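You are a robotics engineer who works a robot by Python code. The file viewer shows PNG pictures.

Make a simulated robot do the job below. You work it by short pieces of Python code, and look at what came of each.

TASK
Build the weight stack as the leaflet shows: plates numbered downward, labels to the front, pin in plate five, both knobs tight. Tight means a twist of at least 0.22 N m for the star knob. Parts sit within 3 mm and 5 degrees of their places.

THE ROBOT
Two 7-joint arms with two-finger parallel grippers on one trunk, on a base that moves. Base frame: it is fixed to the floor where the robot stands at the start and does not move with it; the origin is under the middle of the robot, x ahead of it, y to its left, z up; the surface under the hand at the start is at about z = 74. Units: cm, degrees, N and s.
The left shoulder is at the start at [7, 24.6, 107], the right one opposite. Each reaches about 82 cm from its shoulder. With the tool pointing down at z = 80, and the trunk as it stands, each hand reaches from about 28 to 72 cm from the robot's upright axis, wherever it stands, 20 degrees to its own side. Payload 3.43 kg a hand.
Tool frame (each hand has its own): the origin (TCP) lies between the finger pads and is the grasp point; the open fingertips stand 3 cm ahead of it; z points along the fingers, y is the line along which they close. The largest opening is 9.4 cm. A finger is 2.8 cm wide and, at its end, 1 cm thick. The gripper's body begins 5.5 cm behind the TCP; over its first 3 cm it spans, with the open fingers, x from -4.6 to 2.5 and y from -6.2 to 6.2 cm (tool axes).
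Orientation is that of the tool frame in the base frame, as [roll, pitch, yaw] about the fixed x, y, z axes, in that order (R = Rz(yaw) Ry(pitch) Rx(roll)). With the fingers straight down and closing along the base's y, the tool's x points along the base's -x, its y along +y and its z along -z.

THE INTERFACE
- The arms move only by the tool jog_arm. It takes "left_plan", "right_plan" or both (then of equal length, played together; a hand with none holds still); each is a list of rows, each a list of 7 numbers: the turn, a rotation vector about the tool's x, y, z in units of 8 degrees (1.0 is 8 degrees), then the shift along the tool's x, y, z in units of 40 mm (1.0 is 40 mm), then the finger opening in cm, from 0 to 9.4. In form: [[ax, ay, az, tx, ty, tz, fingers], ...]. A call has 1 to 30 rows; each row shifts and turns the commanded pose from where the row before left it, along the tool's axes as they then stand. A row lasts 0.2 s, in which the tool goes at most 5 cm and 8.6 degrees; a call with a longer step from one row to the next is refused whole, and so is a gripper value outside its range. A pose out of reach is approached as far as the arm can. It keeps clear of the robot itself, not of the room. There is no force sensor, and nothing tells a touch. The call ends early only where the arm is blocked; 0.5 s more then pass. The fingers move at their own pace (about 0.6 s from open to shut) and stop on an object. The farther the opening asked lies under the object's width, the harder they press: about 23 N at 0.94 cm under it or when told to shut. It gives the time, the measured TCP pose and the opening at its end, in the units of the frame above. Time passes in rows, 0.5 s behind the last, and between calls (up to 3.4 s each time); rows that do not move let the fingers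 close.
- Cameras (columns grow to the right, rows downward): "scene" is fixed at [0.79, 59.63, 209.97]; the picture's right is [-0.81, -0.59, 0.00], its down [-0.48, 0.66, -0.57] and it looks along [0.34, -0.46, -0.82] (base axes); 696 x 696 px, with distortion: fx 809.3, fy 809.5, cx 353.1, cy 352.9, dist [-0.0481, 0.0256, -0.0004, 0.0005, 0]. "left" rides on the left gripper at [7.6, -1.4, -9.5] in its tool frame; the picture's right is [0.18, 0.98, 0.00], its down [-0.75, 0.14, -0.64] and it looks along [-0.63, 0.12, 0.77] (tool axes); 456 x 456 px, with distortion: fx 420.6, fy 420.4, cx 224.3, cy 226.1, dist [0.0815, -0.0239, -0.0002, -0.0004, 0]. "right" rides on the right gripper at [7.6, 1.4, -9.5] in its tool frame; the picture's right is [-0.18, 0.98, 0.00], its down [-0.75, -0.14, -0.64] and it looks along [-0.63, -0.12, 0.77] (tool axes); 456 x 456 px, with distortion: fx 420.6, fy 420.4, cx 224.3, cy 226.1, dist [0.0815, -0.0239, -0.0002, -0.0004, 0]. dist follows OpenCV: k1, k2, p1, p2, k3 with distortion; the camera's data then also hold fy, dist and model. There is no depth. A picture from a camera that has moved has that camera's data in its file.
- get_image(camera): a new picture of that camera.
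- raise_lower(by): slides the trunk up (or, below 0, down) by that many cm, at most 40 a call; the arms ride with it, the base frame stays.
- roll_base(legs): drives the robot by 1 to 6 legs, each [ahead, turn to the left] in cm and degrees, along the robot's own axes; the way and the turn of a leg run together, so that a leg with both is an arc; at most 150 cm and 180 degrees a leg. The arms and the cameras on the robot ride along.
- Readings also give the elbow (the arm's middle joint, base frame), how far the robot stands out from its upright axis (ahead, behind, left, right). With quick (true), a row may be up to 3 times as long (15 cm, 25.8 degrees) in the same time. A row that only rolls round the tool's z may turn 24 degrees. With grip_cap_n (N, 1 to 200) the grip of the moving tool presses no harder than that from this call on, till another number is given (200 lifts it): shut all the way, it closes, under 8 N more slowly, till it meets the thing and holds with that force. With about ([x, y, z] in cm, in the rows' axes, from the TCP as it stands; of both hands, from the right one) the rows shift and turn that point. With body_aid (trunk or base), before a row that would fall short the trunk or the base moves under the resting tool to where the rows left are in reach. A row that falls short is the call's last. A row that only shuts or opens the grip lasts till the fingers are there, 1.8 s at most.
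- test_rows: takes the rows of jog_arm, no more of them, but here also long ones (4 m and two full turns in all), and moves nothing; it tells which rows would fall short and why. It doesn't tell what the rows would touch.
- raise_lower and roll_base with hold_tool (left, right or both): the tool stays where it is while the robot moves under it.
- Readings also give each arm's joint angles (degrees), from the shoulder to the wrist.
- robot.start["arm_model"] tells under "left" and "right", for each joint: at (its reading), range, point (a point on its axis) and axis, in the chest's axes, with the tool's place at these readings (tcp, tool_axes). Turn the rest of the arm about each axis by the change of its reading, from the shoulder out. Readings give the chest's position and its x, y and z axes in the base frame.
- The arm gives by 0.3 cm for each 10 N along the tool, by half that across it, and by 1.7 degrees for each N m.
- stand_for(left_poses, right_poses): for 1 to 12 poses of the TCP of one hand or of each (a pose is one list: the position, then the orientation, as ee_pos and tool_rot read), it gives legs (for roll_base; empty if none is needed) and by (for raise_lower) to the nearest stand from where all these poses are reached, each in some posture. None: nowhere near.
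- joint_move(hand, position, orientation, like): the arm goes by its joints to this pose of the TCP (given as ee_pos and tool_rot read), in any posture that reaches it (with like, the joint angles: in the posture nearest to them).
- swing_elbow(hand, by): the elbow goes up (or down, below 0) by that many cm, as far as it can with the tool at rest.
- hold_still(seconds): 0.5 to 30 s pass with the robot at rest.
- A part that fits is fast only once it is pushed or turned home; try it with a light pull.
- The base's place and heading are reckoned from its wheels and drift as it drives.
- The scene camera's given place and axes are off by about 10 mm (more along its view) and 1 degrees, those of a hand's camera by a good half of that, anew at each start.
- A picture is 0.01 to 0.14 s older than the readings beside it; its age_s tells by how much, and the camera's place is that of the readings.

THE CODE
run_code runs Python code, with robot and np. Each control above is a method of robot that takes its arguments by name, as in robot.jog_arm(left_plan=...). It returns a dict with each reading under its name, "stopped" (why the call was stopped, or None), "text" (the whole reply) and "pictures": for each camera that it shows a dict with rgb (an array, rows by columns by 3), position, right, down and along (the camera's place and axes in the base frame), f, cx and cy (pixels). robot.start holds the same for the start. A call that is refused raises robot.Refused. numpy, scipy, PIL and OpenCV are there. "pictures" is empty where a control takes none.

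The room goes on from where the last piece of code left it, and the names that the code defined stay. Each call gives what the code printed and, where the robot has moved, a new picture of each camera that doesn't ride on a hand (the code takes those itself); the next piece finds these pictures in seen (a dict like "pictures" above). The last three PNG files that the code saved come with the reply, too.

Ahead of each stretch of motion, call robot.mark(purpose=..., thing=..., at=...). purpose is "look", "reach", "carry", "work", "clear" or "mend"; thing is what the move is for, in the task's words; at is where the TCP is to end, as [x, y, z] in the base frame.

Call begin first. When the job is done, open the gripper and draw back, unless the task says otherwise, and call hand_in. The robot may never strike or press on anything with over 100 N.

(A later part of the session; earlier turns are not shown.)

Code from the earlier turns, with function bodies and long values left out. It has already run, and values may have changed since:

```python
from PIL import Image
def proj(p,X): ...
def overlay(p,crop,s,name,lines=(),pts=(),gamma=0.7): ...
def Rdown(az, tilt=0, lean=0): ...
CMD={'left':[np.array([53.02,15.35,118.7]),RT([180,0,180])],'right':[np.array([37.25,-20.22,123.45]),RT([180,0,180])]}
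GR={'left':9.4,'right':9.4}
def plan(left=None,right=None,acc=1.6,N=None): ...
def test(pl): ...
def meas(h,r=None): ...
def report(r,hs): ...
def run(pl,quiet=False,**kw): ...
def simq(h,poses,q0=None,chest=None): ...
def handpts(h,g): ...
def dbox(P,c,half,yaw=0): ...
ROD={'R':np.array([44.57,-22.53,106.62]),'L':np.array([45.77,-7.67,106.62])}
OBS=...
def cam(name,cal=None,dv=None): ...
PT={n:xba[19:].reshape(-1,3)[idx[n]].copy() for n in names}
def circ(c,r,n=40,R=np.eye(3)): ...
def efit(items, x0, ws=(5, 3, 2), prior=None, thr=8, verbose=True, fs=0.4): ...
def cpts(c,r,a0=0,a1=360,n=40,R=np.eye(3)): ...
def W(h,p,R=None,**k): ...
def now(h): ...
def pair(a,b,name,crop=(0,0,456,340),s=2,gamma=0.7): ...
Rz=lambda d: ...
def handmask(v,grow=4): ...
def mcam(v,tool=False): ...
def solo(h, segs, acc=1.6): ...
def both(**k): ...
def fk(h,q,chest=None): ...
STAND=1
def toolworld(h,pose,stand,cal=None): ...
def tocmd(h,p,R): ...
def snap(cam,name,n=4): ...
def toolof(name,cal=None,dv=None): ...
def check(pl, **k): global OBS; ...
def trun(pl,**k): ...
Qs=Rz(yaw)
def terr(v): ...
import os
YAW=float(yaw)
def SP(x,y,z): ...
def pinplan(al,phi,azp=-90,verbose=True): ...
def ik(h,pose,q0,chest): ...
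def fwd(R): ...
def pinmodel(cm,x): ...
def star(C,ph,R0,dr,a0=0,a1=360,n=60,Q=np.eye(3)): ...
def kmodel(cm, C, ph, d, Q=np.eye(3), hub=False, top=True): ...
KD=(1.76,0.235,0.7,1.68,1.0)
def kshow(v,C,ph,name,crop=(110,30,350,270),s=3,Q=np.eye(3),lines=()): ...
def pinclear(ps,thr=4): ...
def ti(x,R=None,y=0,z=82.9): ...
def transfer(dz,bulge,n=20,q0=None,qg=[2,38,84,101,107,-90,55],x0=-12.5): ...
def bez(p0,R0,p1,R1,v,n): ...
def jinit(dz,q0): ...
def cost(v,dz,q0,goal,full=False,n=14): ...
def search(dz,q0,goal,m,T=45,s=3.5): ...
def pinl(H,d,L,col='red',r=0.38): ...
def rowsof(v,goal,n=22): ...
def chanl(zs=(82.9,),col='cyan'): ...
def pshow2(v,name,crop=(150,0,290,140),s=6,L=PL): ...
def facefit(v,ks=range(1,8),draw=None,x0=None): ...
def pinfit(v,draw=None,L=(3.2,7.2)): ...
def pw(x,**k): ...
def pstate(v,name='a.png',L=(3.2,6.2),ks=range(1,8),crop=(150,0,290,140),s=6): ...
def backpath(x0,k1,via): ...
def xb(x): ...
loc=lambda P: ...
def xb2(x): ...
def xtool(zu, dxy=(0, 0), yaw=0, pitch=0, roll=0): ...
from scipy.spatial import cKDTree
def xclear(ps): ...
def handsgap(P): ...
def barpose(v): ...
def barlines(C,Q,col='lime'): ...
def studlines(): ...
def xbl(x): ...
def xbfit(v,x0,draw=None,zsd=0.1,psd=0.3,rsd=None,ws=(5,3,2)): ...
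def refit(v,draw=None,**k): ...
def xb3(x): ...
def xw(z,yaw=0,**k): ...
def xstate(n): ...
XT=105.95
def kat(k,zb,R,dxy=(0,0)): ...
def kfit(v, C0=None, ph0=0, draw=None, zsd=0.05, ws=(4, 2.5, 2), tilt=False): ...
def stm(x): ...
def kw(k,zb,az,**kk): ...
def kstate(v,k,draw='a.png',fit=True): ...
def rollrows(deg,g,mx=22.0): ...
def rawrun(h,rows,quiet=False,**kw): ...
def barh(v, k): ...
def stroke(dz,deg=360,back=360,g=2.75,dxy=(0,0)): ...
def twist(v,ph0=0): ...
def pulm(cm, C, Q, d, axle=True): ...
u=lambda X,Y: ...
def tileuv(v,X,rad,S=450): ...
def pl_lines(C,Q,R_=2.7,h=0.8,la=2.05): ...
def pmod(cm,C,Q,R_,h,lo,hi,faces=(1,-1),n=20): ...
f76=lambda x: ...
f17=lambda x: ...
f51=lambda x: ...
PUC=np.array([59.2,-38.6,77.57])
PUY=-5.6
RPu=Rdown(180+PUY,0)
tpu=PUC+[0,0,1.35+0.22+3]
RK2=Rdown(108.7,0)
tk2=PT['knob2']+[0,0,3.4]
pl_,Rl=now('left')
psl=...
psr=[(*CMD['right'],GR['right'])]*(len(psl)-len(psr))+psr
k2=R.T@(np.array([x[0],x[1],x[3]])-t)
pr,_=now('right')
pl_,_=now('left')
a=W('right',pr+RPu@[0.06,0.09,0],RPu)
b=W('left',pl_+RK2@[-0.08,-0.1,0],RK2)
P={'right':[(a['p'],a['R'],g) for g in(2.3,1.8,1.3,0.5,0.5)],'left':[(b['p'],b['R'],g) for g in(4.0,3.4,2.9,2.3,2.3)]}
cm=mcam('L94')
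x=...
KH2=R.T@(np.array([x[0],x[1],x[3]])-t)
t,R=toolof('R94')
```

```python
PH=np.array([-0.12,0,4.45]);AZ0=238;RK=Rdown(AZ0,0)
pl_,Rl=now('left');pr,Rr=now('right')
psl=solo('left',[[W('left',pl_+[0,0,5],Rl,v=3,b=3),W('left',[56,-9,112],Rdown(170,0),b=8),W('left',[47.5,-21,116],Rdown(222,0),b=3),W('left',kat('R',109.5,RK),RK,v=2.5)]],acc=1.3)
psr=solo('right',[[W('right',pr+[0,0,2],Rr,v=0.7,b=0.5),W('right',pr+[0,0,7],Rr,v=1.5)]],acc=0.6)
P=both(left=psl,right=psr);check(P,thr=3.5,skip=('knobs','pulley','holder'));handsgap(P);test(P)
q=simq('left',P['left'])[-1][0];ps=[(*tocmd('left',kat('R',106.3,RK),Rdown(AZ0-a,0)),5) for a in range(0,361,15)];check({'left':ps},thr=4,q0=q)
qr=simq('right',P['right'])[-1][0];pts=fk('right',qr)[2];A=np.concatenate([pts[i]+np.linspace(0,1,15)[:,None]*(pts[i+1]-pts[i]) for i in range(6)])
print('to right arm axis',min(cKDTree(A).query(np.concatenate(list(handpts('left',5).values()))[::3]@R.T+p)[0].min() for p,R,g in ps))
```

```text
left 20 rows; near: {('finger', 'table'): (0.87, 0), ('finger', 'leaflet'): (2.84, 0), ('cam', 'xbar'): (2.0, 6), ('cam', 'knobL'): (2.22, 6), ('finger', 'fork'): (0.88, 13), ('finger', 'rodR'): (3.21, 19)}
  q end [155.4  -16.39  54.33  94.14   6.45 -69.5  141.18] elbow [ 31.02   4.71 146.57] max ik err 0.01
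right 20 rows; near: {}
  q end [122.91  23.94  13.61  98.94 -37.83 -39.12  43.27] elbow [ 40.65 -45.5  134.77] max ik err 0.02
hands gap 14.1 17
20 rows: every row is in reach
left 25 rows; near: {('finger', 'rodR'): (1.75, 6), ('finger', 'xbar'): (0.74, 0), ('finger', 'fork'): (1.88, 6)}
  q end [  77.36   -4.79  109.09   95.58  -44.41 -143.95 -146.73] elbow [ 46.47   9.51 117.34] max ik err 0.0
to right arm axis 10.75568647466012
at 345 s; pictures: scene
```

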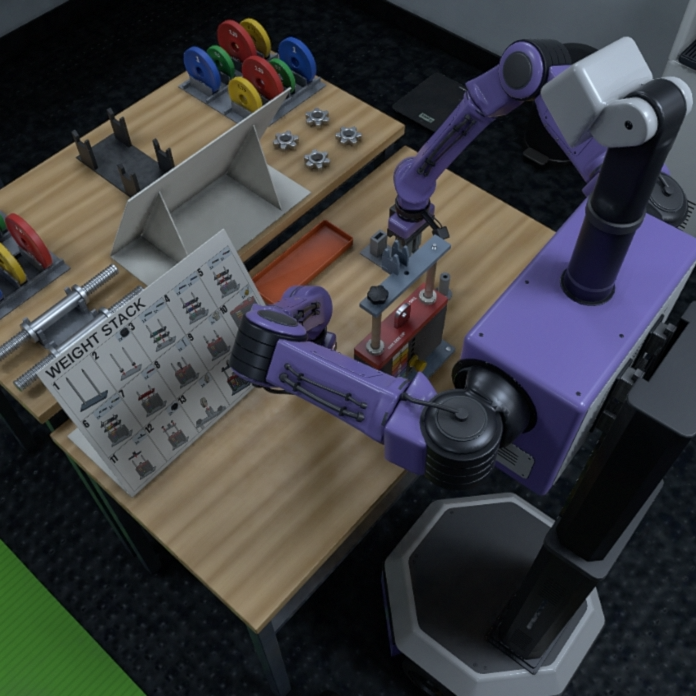

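```python
psl=solo('left',[[W('left',pl_+[0,0,5],Rl,v=3,b=3),W('left',[57.5,-8,116],Rdown(160,0),b=7),W('left',[46.5,-21,118.5],Rdown(222,0),b=3),W('left',kat('R',109.5,RK),RK,v=2.5)]],acc=1.3)
P=both(left=psl,right=psr);check(P,thr=3.5,skip=('knobs','pulley','holder'))
robot.mark(purpose='carry',thing='star knob',at=[round(float(v),1) for v in tocmd('left',kat('R',106.5,RK),RK)[0]])
r=trun(P);snap('left','L95');snap('right','R95');snap('scene','S95')
x=kfit('L95');cm=cam('L95');uv=proj(cm,np.array([*ROD['R'][:2],106.4])).astype(int)
overlay(cm,(uv[0]-30,uv[1]-30,uv[0]+30,uv[1]+30),12,'a.png',lines=studlines()[0:2]+[(circ([*ROD['R'][:2],XT],0.47),'lime')])
t,R=toolof('L95');print('knob',t+R@x[:3]-[*ROD['R'][:2],0],'axis',np.degrees(R[:2,2]),terr('L95'),uv,cm['right'],cm['down'])
pair(cam('R94'),cam('R95'),'b.png',(100,0,340,300),3)
```

```text
left 22 rows; near: {('finger', 'table'): (0.83, 0), ('finger', 'leaflet'): (2.82, 0), ('finger', 'rodR'): (3.21, 21)}
  q end [157.54 -17.89  52.92  94.14   9.97 -68.99 138.47] elbow [ 30.05   4.08 146.76] max ik err 0.01
right 22 rows; near: {}
  q end [122.91  23.94  13.61  98.94 -37.83 -39.12  43.27] elbow [ 40.65 -45.5  134.77] max ik err 0.02
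left pos [ 45.07 -22.   112.92] err [0.06 0.05 0.02] rot err [ 0.14  0.03 -0.01] w 3.24 elbow [32.05, 4.82, 146.86] q [152.7, -15.3, 55.5, 94.3, 2.2, -69.5, 143.8]
right pos [ 59.53 -38.1   89.22] err [-0.01 -0.15  0.17] rot err [0.   0.   0.39] w 1.49 elbow [41.05, -44.99, 135.2] q [121.9, 23.3, 13.4, 98.1, -37.4, -38.5, 42.3]
clock 349.6 stopped None chest [10.69, -8.89, 123.42]
efit [-0.077, -0.005, 3.431, 0.101] n [54] med 0.2
knob [  0.1    0.08 109.49] axis [0.13 0.22] [0.08 0.03 0.02] [235 112] [-0.93  0.36 -0.  ] [0.27 0.71 0.65]
at 350 s; pictures: scene, a.png, b.png
```

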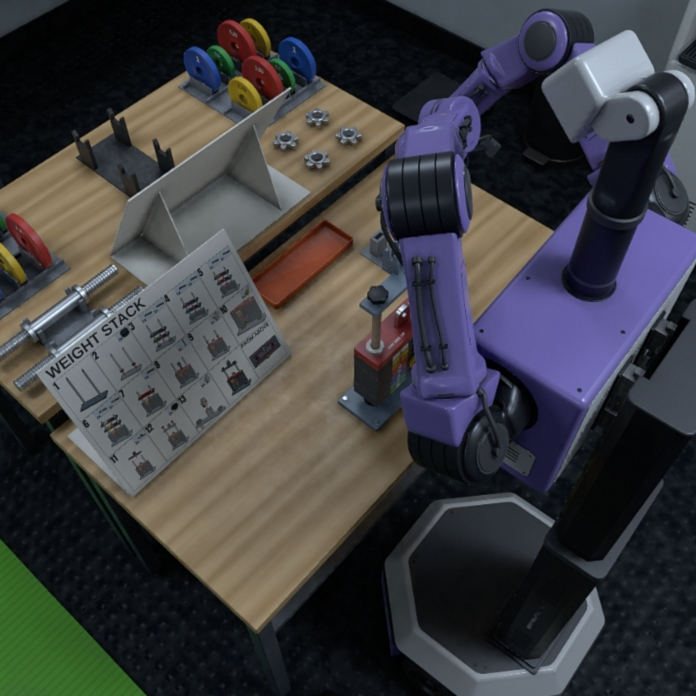

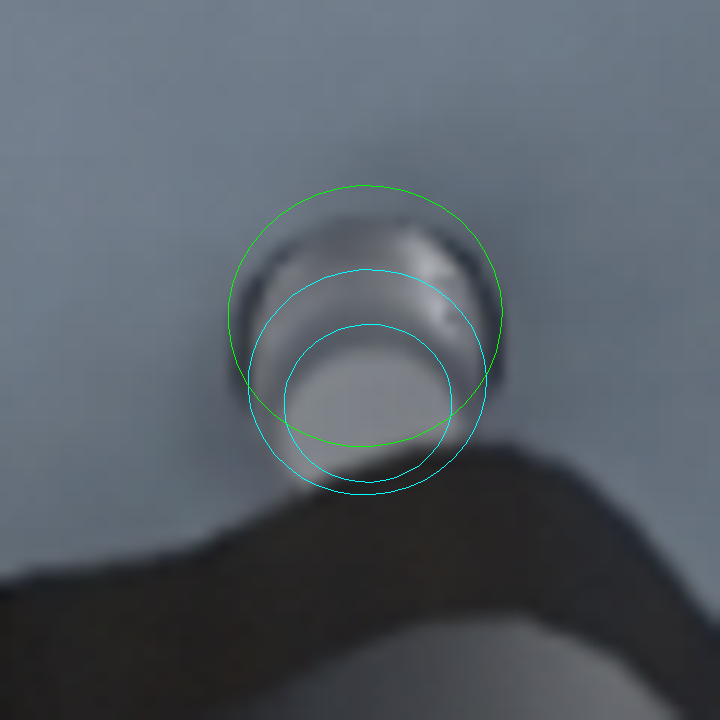

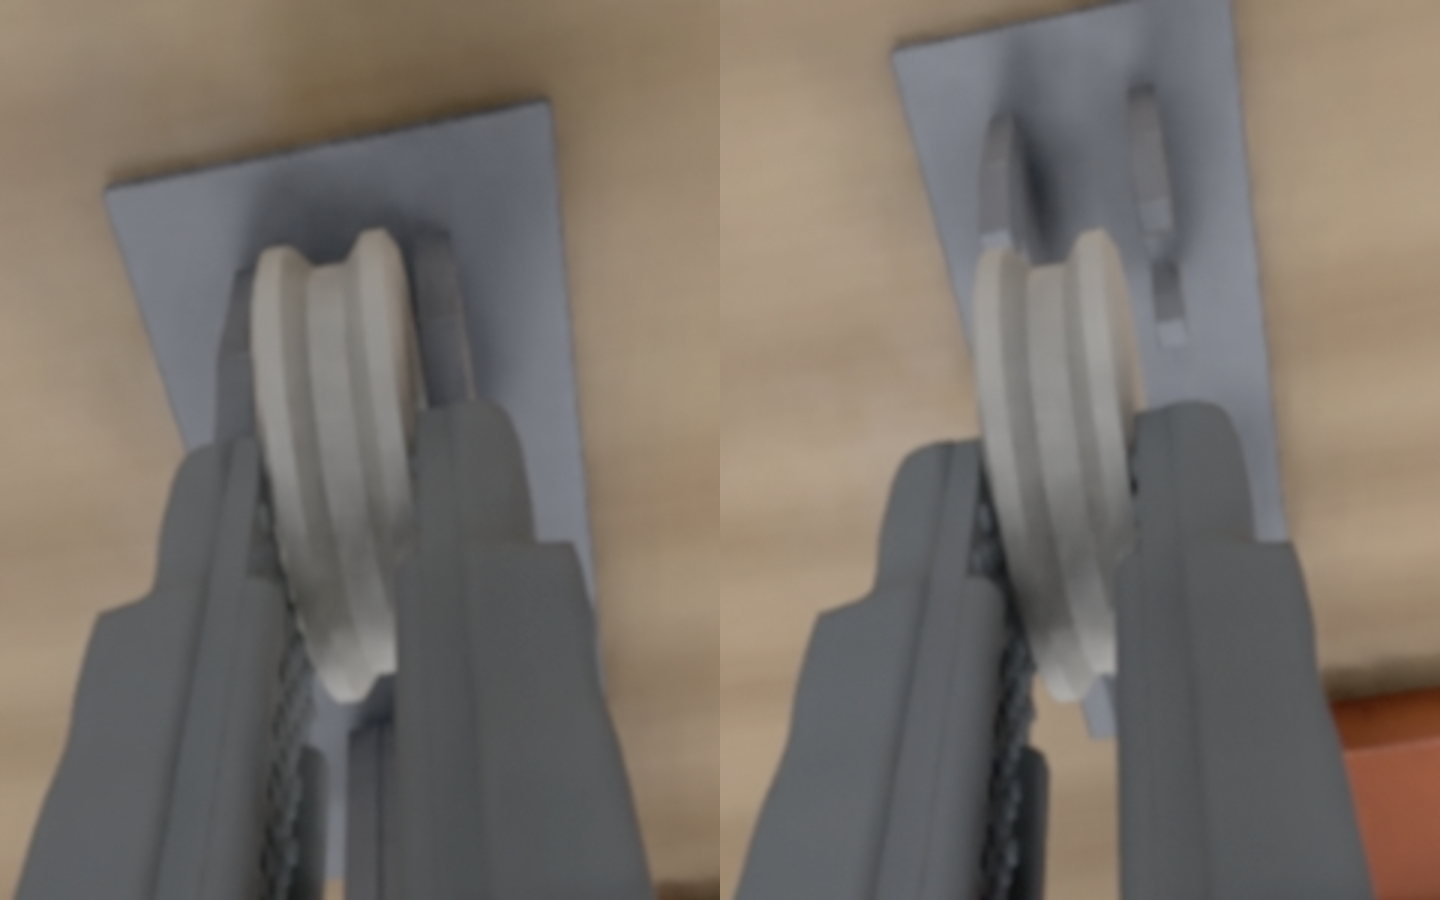

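```python
KH=np.array([-0.05,-0.007,3.41]);KO=np.array([-0.11,0.0]);KZ=-0.1
P=plan(left=[kw('R',106.85,AZ0,v=0.9)],acc=0.8);r=trun(P);kstate('L96','R');print(barh('L96','R'))
```

```text
left pos [ 45.2  -22.06 110.29] err [0.3  0.01 0.13] rot err [ 0.22 -0.02 -0.11] w 3.24 elbow [34.3, 5.24, 145.39] q [146.1, -14.2, 57.1, 95.5, -7.3, -66.7, 148.6]
clock 351.0 stopped None chest [10.73, -8.92, 123.52]
efit [-0.05, -0.005, 3.398, 0.142] n [54] med 0.3
L96 knob [  0.15  -0.01 106.86] axis [0.11 0.18] yaw err -0.1 terr [ 0.25 -0.02  0.1 ] w 3.24
(0.721, 0.13, 19)
at 351 s; pictures: scene, a.png
```

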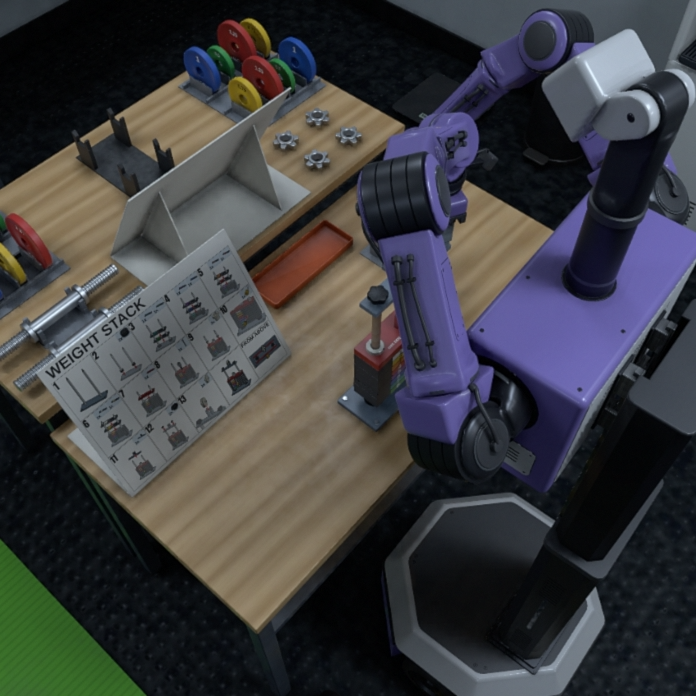

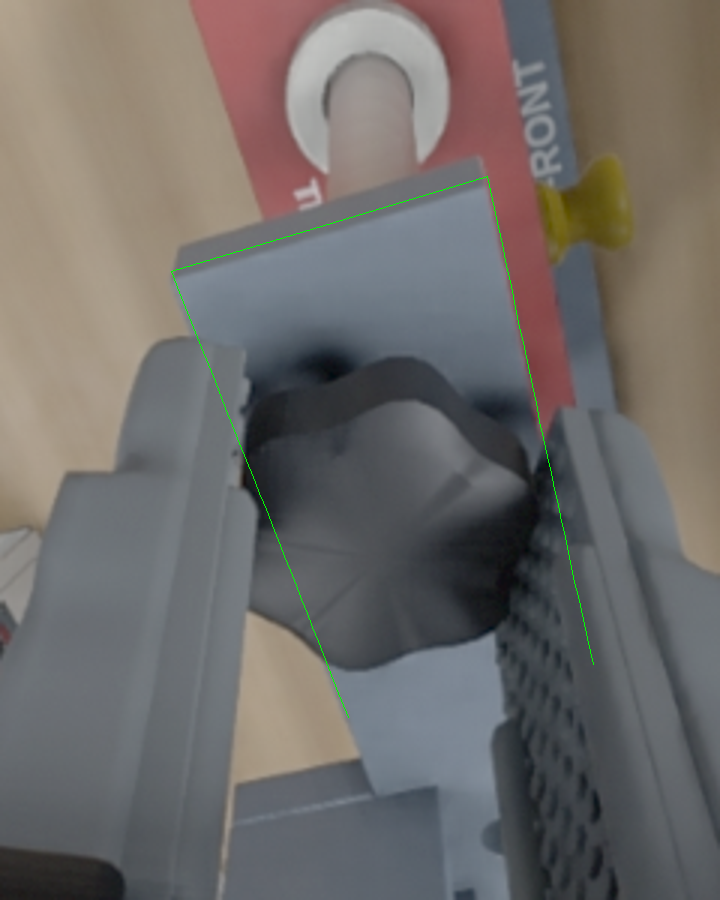

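```python
KO=np.array([-0.19,0.04])
P=plan(left=[kw('R',106.75,AZ0,v=0.12,b=0.02),kw('R',106.18,AZ0,v=0.2)],acc=0.8);r=trun(P);kstate('L97','R');print(barh('L97','R'))
print(robot.test_rows(left_plan=rollrows(360,2.3))['text'])
```

```text
left pos [ 44.96 -22.04 110.  ] err [ 0.14 -0.01  0.51] rot err [ 0.14  0.03 -0.11] w 3.24 elbow [34.8, 5.6, 145.04] q [145.4, -13.9, 57.4, 95.6, -8.3, -66.7, 149.3]
clock 352.4 stopped None chest [10.6, -8.8, 123.41]
efit [-0.062, -0.003, 3.444, 0.185] n [54] med 0.17
L97 knob [ -0.01   0.04 106.54] axis [0.04 0.12] yaw err -0.06 terr [ 0.18 -0.02  0.5 ] w 3.24
(0.547, 0.013, 20)
every row is in reach
at 352 s; pictures: scene, a.png
```

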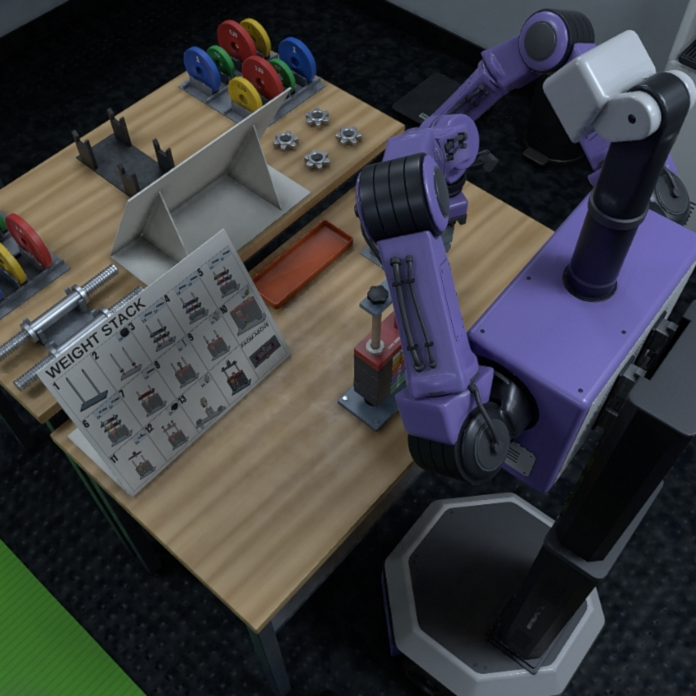

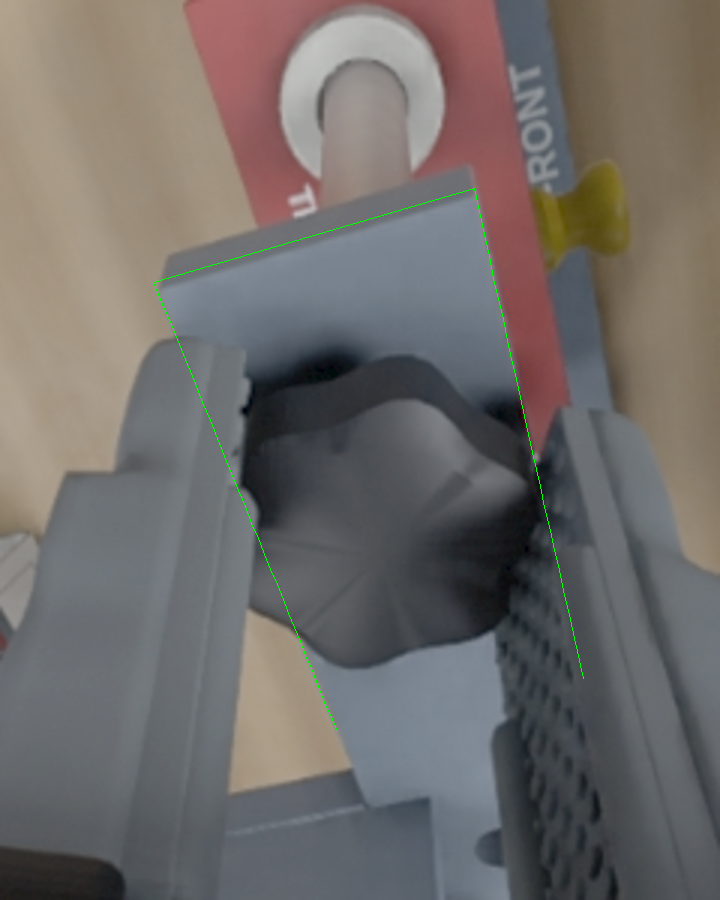

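```python
robot.mark(purpose='work',thing='star knob',at=[round(float(v),1) for v in CMD['left'][0]])
r=rawrun('left',rollrows(360,2.3)+[[0,0,0,0,0,-0.28/4,2.3]]*2);x=kstate('L98','R');print(barh('L98','R'))
```

```text
left pos [ 45.   -21.91 109.93] err [ 0.18  0.12 -0.12] rot err [-0.02 -0.22 -0.01] w 3.24 elbow [46.2, 9.64, 117.46] q [76.5, -4.5, 108.9, 96.2, -45.4, -144.0, -146.7]
clock 356.7 stopped None chest [10.78, -8.91, 123.37]
efit [-0.055, -0.006, 3.423, 0.151] n [54] med 0.19
L98 knob [  0.01   0.07 106.46] axis [0.28 0.01] yaw err 0.04 terr [ 0.18  0.03 -0.16] w 3.24
(0.402, 0.019, 20)
at 357 s; pictures: scene, a.png
```

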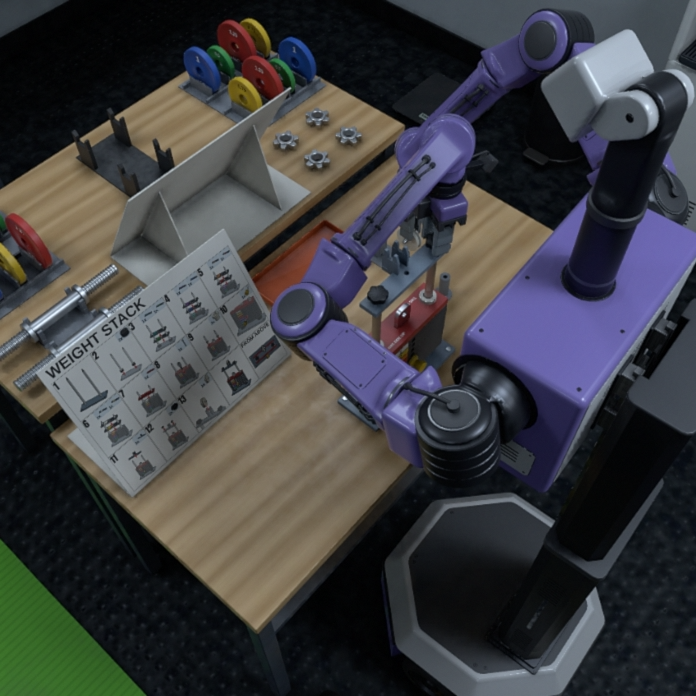

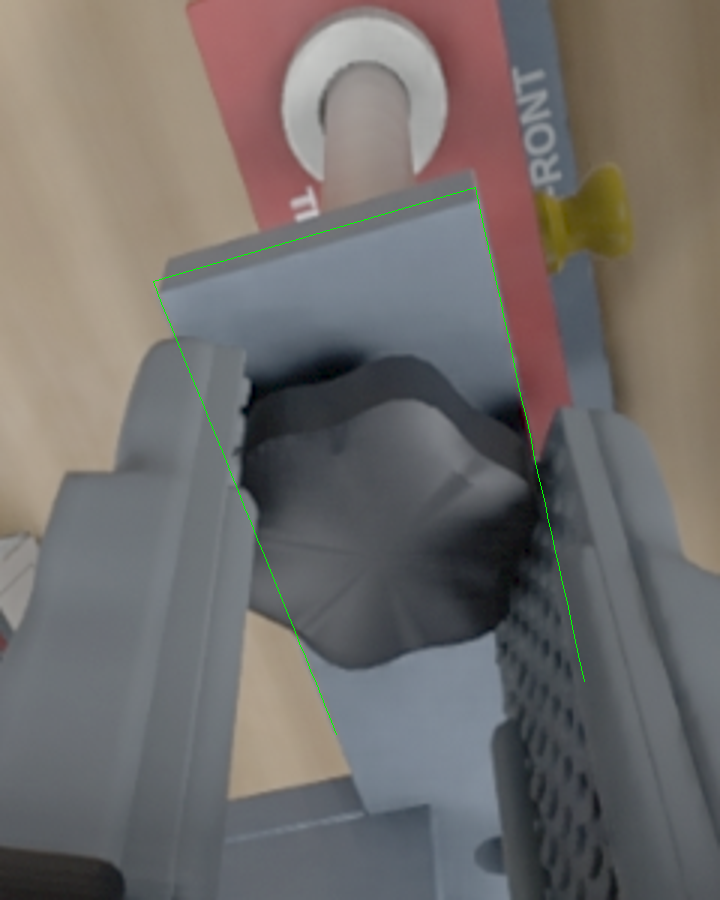

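```python
def stroke(dz,deg=360,back=360,g=2.75,dxy=(0,0),mx=22):
    R=CMD['left'][1];s=R.T@np.array([dxy[0],dxy[1],dz])/4
    r=rawrun('left',[[0,0,0,*map(float,s),3.3],[0,0,0,0,0,0,5.0]]+rollrows(-back,5.0),quiet=True)
    if r is None or r['stopped']: return None
    print('back',meas('left',r)[0]-CMD['left'][0],r['left_joint angles'],r['left_elbow'])
    return rawrun('left',[[0,0,0,0,0,0,g]]*2+rollrows(deg,g,mx))
r=stroke(-0.38,dxy=(0.03,-0.0));o=twist('L99');x=kfit('L99');b=barh('L99','R');print(b,'gap',b[0]-(x[2]-3.424))
if r and not r['stopped'] and o[1]<5:
    r=stroke(-0.14);o=twist('L100');x=kfit('L100');b=barh('L100','R');print(b,'gap',b[0]-(x[2]-3.424))
overlay(cam('L100'),(110,0,350,300),3,'a.png',gamma=0.55)
```

```text
back [0.25 0.03 0.12] [145.7, -14.1, 57.0, 96.1, -8.2, -65.8, 149.0] [34.79, 5.5, 145.29]
left pos [ 45.09 -21.91 109.54] err [ 0.24  0.12 -0.13] rot err [ 0.29 -0.29  0.09] w 3.28 elbow [46.12, 9.36, 117.28] q [75.5, -4.6, 109.0, 96.2, -45.9, -144.8, -146.5]
clock 366.1 stopped None chest [10.61, -8.76, 123.5]
L99 arm twist 0.05 knob lag 1.1 width 3.28 z 106.32 fit 0.27
efit [0.03, -0.003, 3.274, 1.063] n [54] med 0.2
(0.102, 0.064, 21) gap 0.2518916454932111
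back [0.23 0.16 0.02] [145.5, -14.1, 56.8, 96.2, -8.1, -65.6, 148.6] [34.92, 5.6, 145.6]
left pos [ 45.07 -22.01 109.48] err [ 0.22  0.02 -0.05] rot err [-0.16 -0.26 -0.21] w 3.27 elbow [46.36, 9.46, 117.26] q [75.8, -4.2, 108.8, 96.6, -46.3, -143.7, -147.2]
clock 375.5 stopped None chest [10.68, -8.96, 123.45]
L100 arm twist -0.1 knob lag 2.2 width 3.27 z 106.2 fit 0.3
efit [-0.019, -0.003, 3.316, 2.174] n [57] med 0.18
(0.024, 0.039, 22) gap 0.13247661525827767
at 375 s; pictures: scene, a.png
```

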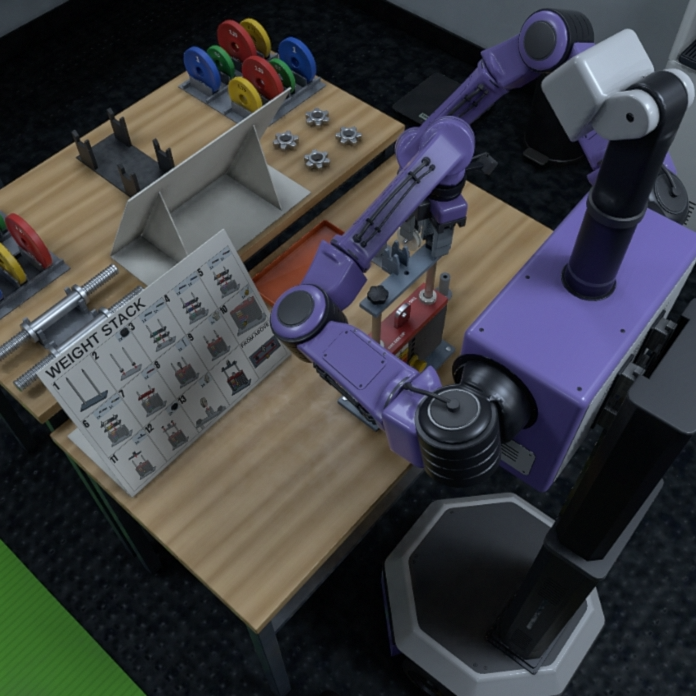

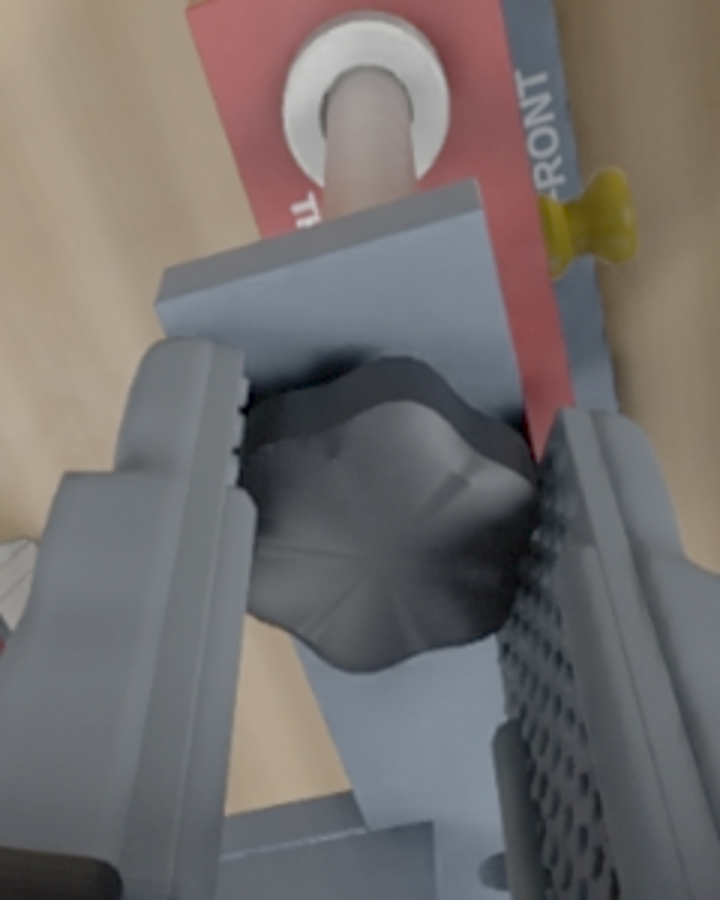

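```python
r=stroke(-0.03);o=twist('L101');x=kfit('L101',ph0=o[1]);b=barh('L101','R');print(b,'gap',b[0]-(x[2]-3.424))
overlay(cam('L101'),(110,0,350,300),3,'a.png',gamma=0.55)
```

```text
back [ 0.08 -0.06  0.06] [145.4, -14.2, 57.2, 96.1, -8.5, -65.8, 149.3] [34.84, 5.67, 145.23]
left pos [ 44.99 -22.05 109.49] err [ 0.14 -0.02 -0.01] rot err [ 0.01 -0.36  0.19] w 3.28 elbow [46.09, 9.43, 116.86] q [74.5, -4.9, 109.5, 96.1, -45.9, -146.0, -145.6]
clock 384.9 stopped None chest [10.58, -8.79, 123.44]
L101 arm twist 0.26 knob lag 3.9 width 3.28 z 106.02 fit 0.3
efit [-0.045, -0.002, 3.422, 3.948] n [55] med 0.27
(0.044, 0.025, 22) gap 0.04635477322676125
at 385 s; pictures: scene, a.png
```

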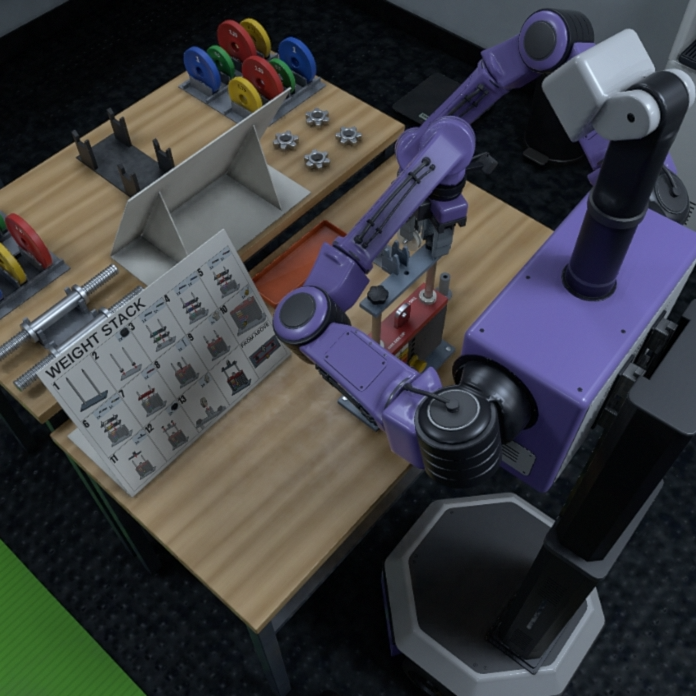

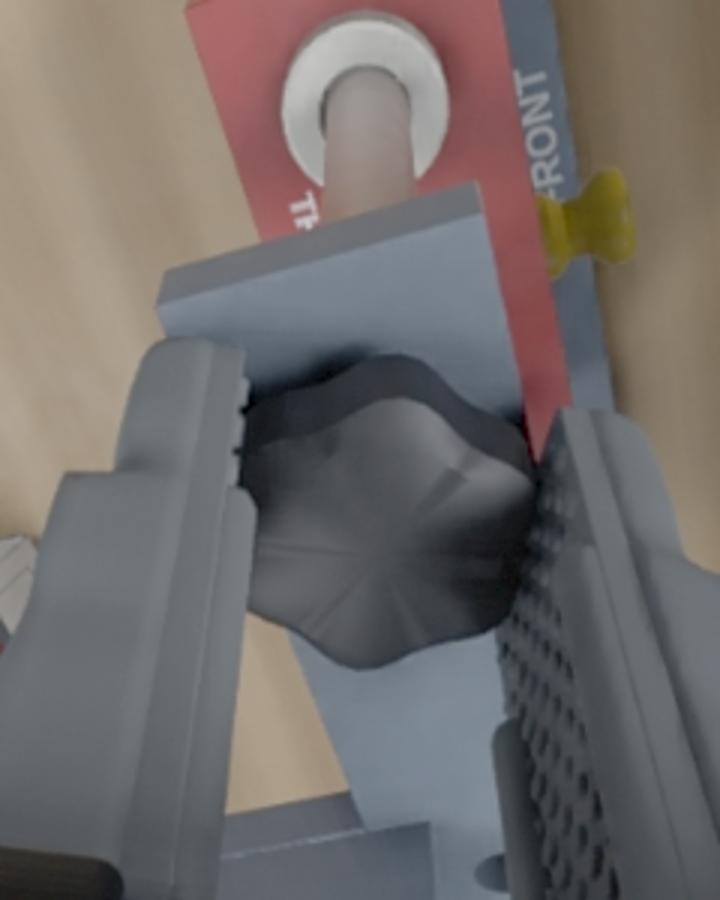

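```python
r=stroke(-0.03,deg=54,back=240,g=2.2,mx=14);o=twist('L102');done=54;lag0=o[1]
while done<170 and not(o[0]>1.0 or (o[1]-lag0)%60>10 and (o[1]-lag0)%60<55):
    r=rawrun('left',[[0,0,6/8,0,0,0,2.2]]*2,quiet=True);done+=12;o=twist('L102_%d'%done)
print(done);report(r,['left'])
```

```text
back [0.07 0.03 0.01] [124.4, -4.3, 71.9, 95.9, -31.7, -82.5, 51.9] [42.48, 9.67, 139.02]
left pos [ 45.03 -21.86 109.49] err [0.18 0.17 0.02] rot err [ 0.23 -0.22  0.49] w 3.23 elbow [45.09, 10.97, 134.11] q [112.4, -1.3, 80.8, 96.1, -40.2, -94.5, 8.6]
clock 391.0 stopped None chest [10.7, -8.87, 123.44]
L102 arm twist 0.58 knob lag 4.6 width 3.23 z 106.06 fit 0.29
L102_66 arm twist 0.64 knob lag 7.6 width 3.23 z 106.04 fit 0.32
L102_78 arm twist 0.87 knob lag 16.1 width 3.16 z 106.1 fit 0.36
78
left pos [ 45.03 -21.89 109.48] err [0.18 0.14 0.01] rot err [ 0.11 -0.43  0.79] w 3.16 elbow [46.01, 11.48, 131.48] q [107.3, -0.7, 85.1, 96.0, -42.5, -100.6, -10.9]
clock 392.7 stopped None chest [10.75, -8.86, 123.32]
at 393 s; pictures: scene
```

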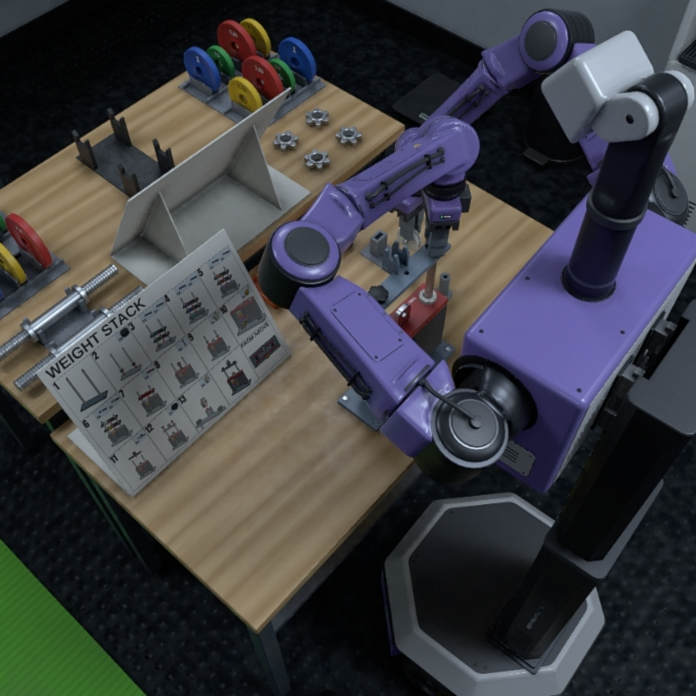

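```python
r=rawrun('left',[[0,0,7/8,0,0,0,2.2]]*2);o=twist('L103')
```

```text
left pos [ 45.02 -21.91 109.48] err [0.17 0.12 0.01] rot err [ 0.04 -0.09  0.69] w 3.14 elbow [46.21, 11.42, 130.67] q [105.0, -0.5, 86.8, 96.0, -43.4, -103.0, -23.5]
clock 393.5 stopped None chest [10.72, -8.86, 123.33]
L103 arm twist 0.74 knob lag 17.3 width 3.14 z 106.11 fit 0.44
at 394 s; pictures: scene
```

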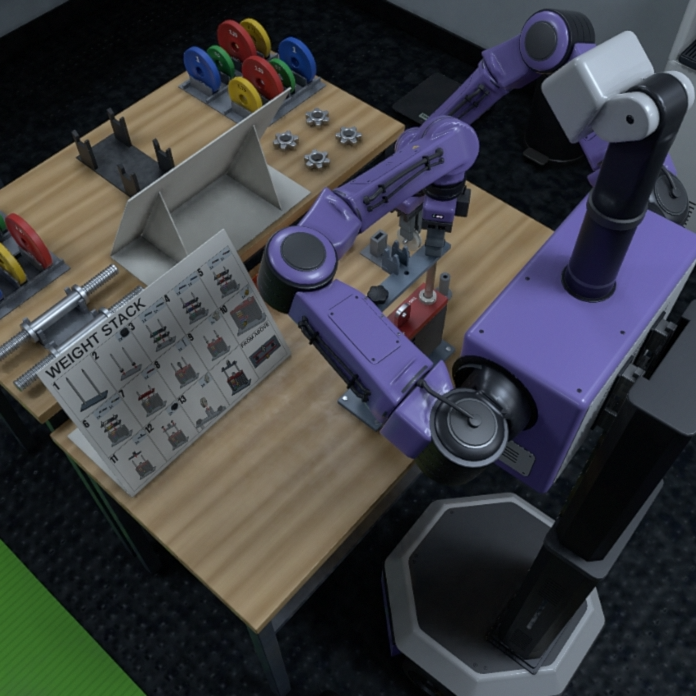

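```python
r=rawrun('left',[[0,0,6/8,0,0,0,2.2]]*2);o=twist('L104')
```

```text
left pos [ 45.01 -21.91 109.47] err [ 0.16  0.12 -0.  ] rot err [ 0.22 -0.05  0.69] w 3.14 elbow [46.74, 11.31, 129.15] q [102.3, -0.4, 88.9, 96.0, -44.4, -106.2, -33.4]
clock 394.4 stopped None chest [10.62, -9.0, 123.33]
L104 arm twist 0.76 knob lag 18.0 width 3.14 z 106.05 fit 0.42
at 394 s; pictures: scene
```

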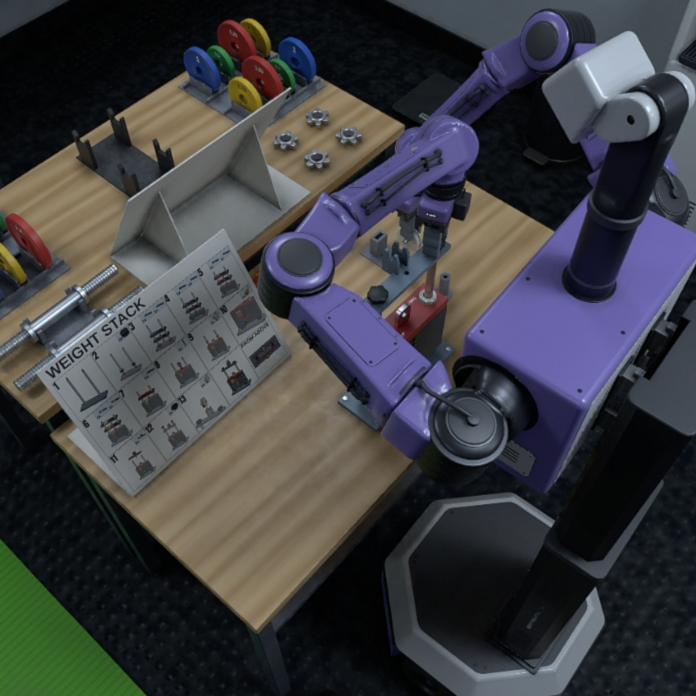

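```python
r=rawrun('left',[[0,0,a/8,0,0,0,2.2] for a in(7,7)]);o=twist('L105')
```

```text
left pos [ 44.98 -21.91 109.47] err [ 0.13  0.12 -0.  ] rot err [ 0.1  -0.3   1.09] w 3.15 elbow [47.08, 11.17, 127.9] q [98.7, -0.4, 91.2, 96.3, -46.0, -110.0, -44.4]
clock 395.3 stopped None chest [10.69, -8.84, 123.48]
L105 arm twist 1.12 knob lag 19.1 width 3.15 z 105.79 fit 0.46
at 395 s; pictures: scene
```

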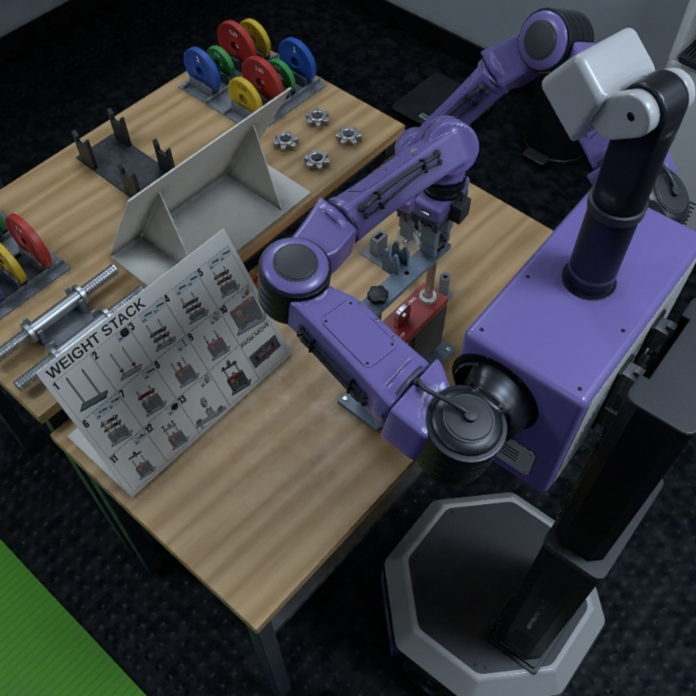

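```python
robot.mark(purpose='clear',thing='star knob',at=[48.4,6.3,117.0])
r=rawrun('left',[[0,0,0,0,0,0,3.4],[0,0,0,0,0,0,5.0]],quiet=True);twist('L106')
OBS['knobR']=lambda P:dbox(P,np.array([*ROD['R'][:2],XT+0.85]),np.array([1.6,1.6,0.85]),0)
RPf=Rdown(180+YAW,0)
def pat(z,dxy=(0,0),R=None): R=RPf if R is None else R;return SP(2.5+dxy[0],dxy[1],z)-R@PH
pl_,Rl=now('left');pr,Rr=now('right');RLe=Rdown(85,-28)
psl=solo('left',[[W('left',pl_+[0,0,7.5],Rl,v=2.5,b=2.5,g=5),W('left',[45.5,-8,119],Rdown(45,-12),b=6,g=7),W('left',[48,6,117],RLe,g=8)]],acc=1.3)
psr=solo('right',[[W('right',[58,-35,112],RPf,b=9,v=3.5),W('right',pat(116.5)+[1.5,-3,0],RPf,b=2.5,v=3.5),W('right',pat(113.6),RPf,v=2)]],acc=1.0)
nd=3;psr=[(*CMD['right'],GR['right'])]*nd+psr;P=both(left=psl,right=psr);check(P,thr=3.5);handsgap(P);test(P)
best=99
for p,R,g in P['right']:
    p,R=toolworld('right',(p,R),STAND);C=p+R@PH;Pp=np.concatenate([cpts(C+s*R[:,1],2.85,n=24,R=np.c_[R[:,0],R[:,2],R[:,1]])[0] for s in(-0.8,0.8)]);best=min(best,min(OBS[n](Pp).min() for n in('fork','knobR','xbar','stack','rodR')))
print('pulley clearance',best)
```

```text
L106 arm twist -0.17 knob lag 19.7 width 4.98 z 106.05 fit 0.46
left 20 rows; near: {('finger', 'rodR'): (1.91, 0), ('finger', 'xbar'): (1.12, 0), ('finger', 'fork'): (1.96, 0), ('finger', 'knobR'): (0.89, 0)}
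  q end [107.79  72.97  90.9  129.54 -30.96 -92.28  -7.63] elbow [ 29.96  42.04 126.98] max ik err 0.01
right 20 rows; near: {}
  q end [165.71   8.08  40.75 114.69   2.12 -71.37  70.08] elbow [ 26.12 -36.11 150.97] max ik err 0.0
hands gap 12.4 0
20 rows: every row is in reach
pulley clearance 0.49999999999999156
at 396 s; pictures: scene
```

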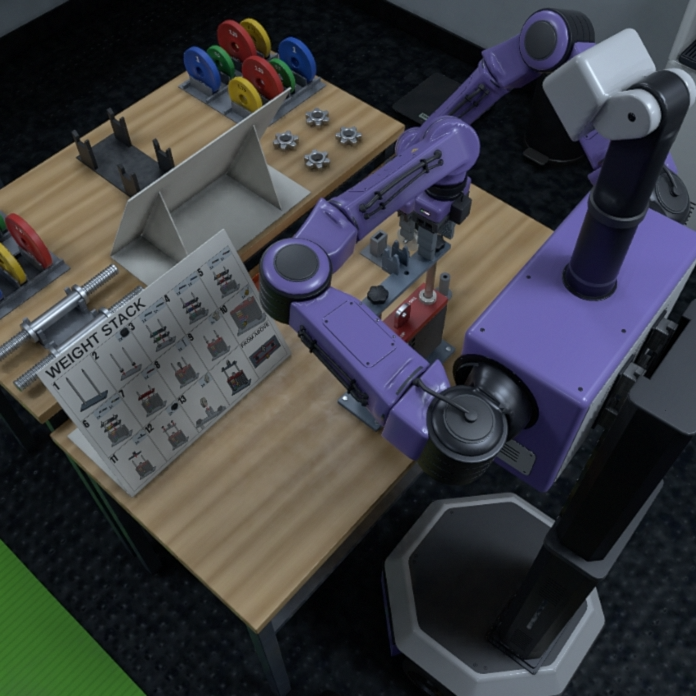

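```python
robot.mark(purpose='carry',thing='pulley',at=[round(float(v),1) for v in tocmd('right',pat(109.0),RPf)[0]])
r=run(P);snap('right','R107');snap('left','L107');snap('scene','S107')
def forklines(dx=0,dy=0,dz=0):
    o=[]
    for s in(1,-1):
        for y in(1.05,1.45):
            o.append(([SP(a+dx,s*y+dy,XT+b+dz) for a,b in((0.78,0),(0.78,2.68),(1.2,4.3),(1.6,4.3),(2.05,3.5),(2.05,2.68),(2.95,2.68),(2.95,3.5),(3.35,4.3),(3.72,4.3),(4.17,2.68),(4.17,0))],'cyan'))
    return o
def pustate(n):
    t,R=toolof('R%d'%n);C=t+R@PH;Q=np.c_[-R[:,0],R[:,1],-R[:,2]];print('pulley',Qs.T@(C-SP(2.5,0,0)),'axle dir',np.degrees(Qs.T@R[:,1])[[0,2]],'terr',terr('R%d'%n),terr('L%d'%n))
    L=pl_lines(C,Q,2.8,0.75,1.82)+forklines();overlay(cam('R%d'%n),(130,20,310,250),4,'t.png',lines=L);a=np.array(Image.open('t.png'));overlay(cam('R%d'%n),(130,20,310,250),4,'t.png')
    Image.fromarray(np.hstack([a,np.array(Image.open('t.png'))])).save('a.png')
    uv=proj(cam('L%d'%n),SP(2.5,0,111)).astype(int);cr=(uv[0]-70,uv[1]-95,uv[0]+70,uv[1]+95);overlay(cam('L%d'%n),cr,5,'t.png',lines=L);a=np.array(Image.open('t.png'));overlay(cam('L%d'%n),cr,5,'t.png')
    Image.fromarray(np.hstack([a,np.array(Image.open('t.png'))])).save('b.png');os.remove('t.png')
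pustate(107)
```

```text
left pos [ 48.15   6.39 117.12] err [-0.04  0.12  0.12] rot err [ 0.28 -0.2  -0.02] w 7.97 elbow [29.94, 41.87, 127.22] q [110.1, 73.2, 89.0, 129.6, -30.3, -92.4, -7.9]
right pos [ 48.1  -14.73 118.07] err [0.13 0.   0.01] rot err [-0.39  0.13 -0.03] w 1.49 elbow [29.5, -39.93, 148.81] q [157.5, 15.6, 48.2, 114.2, -8.4, -76.8, 82.0]
clock 400.3 stopped None chest [10.62, -8.76, 123.47]
pulley [  0.13   0.05 113.55] axle dir [ 0.   -0.43] terr [ 0.14  0.07 -0.05] [-0.12  0.17  0.14]
at 400 s; pictures: scene, a.png, b.png
```

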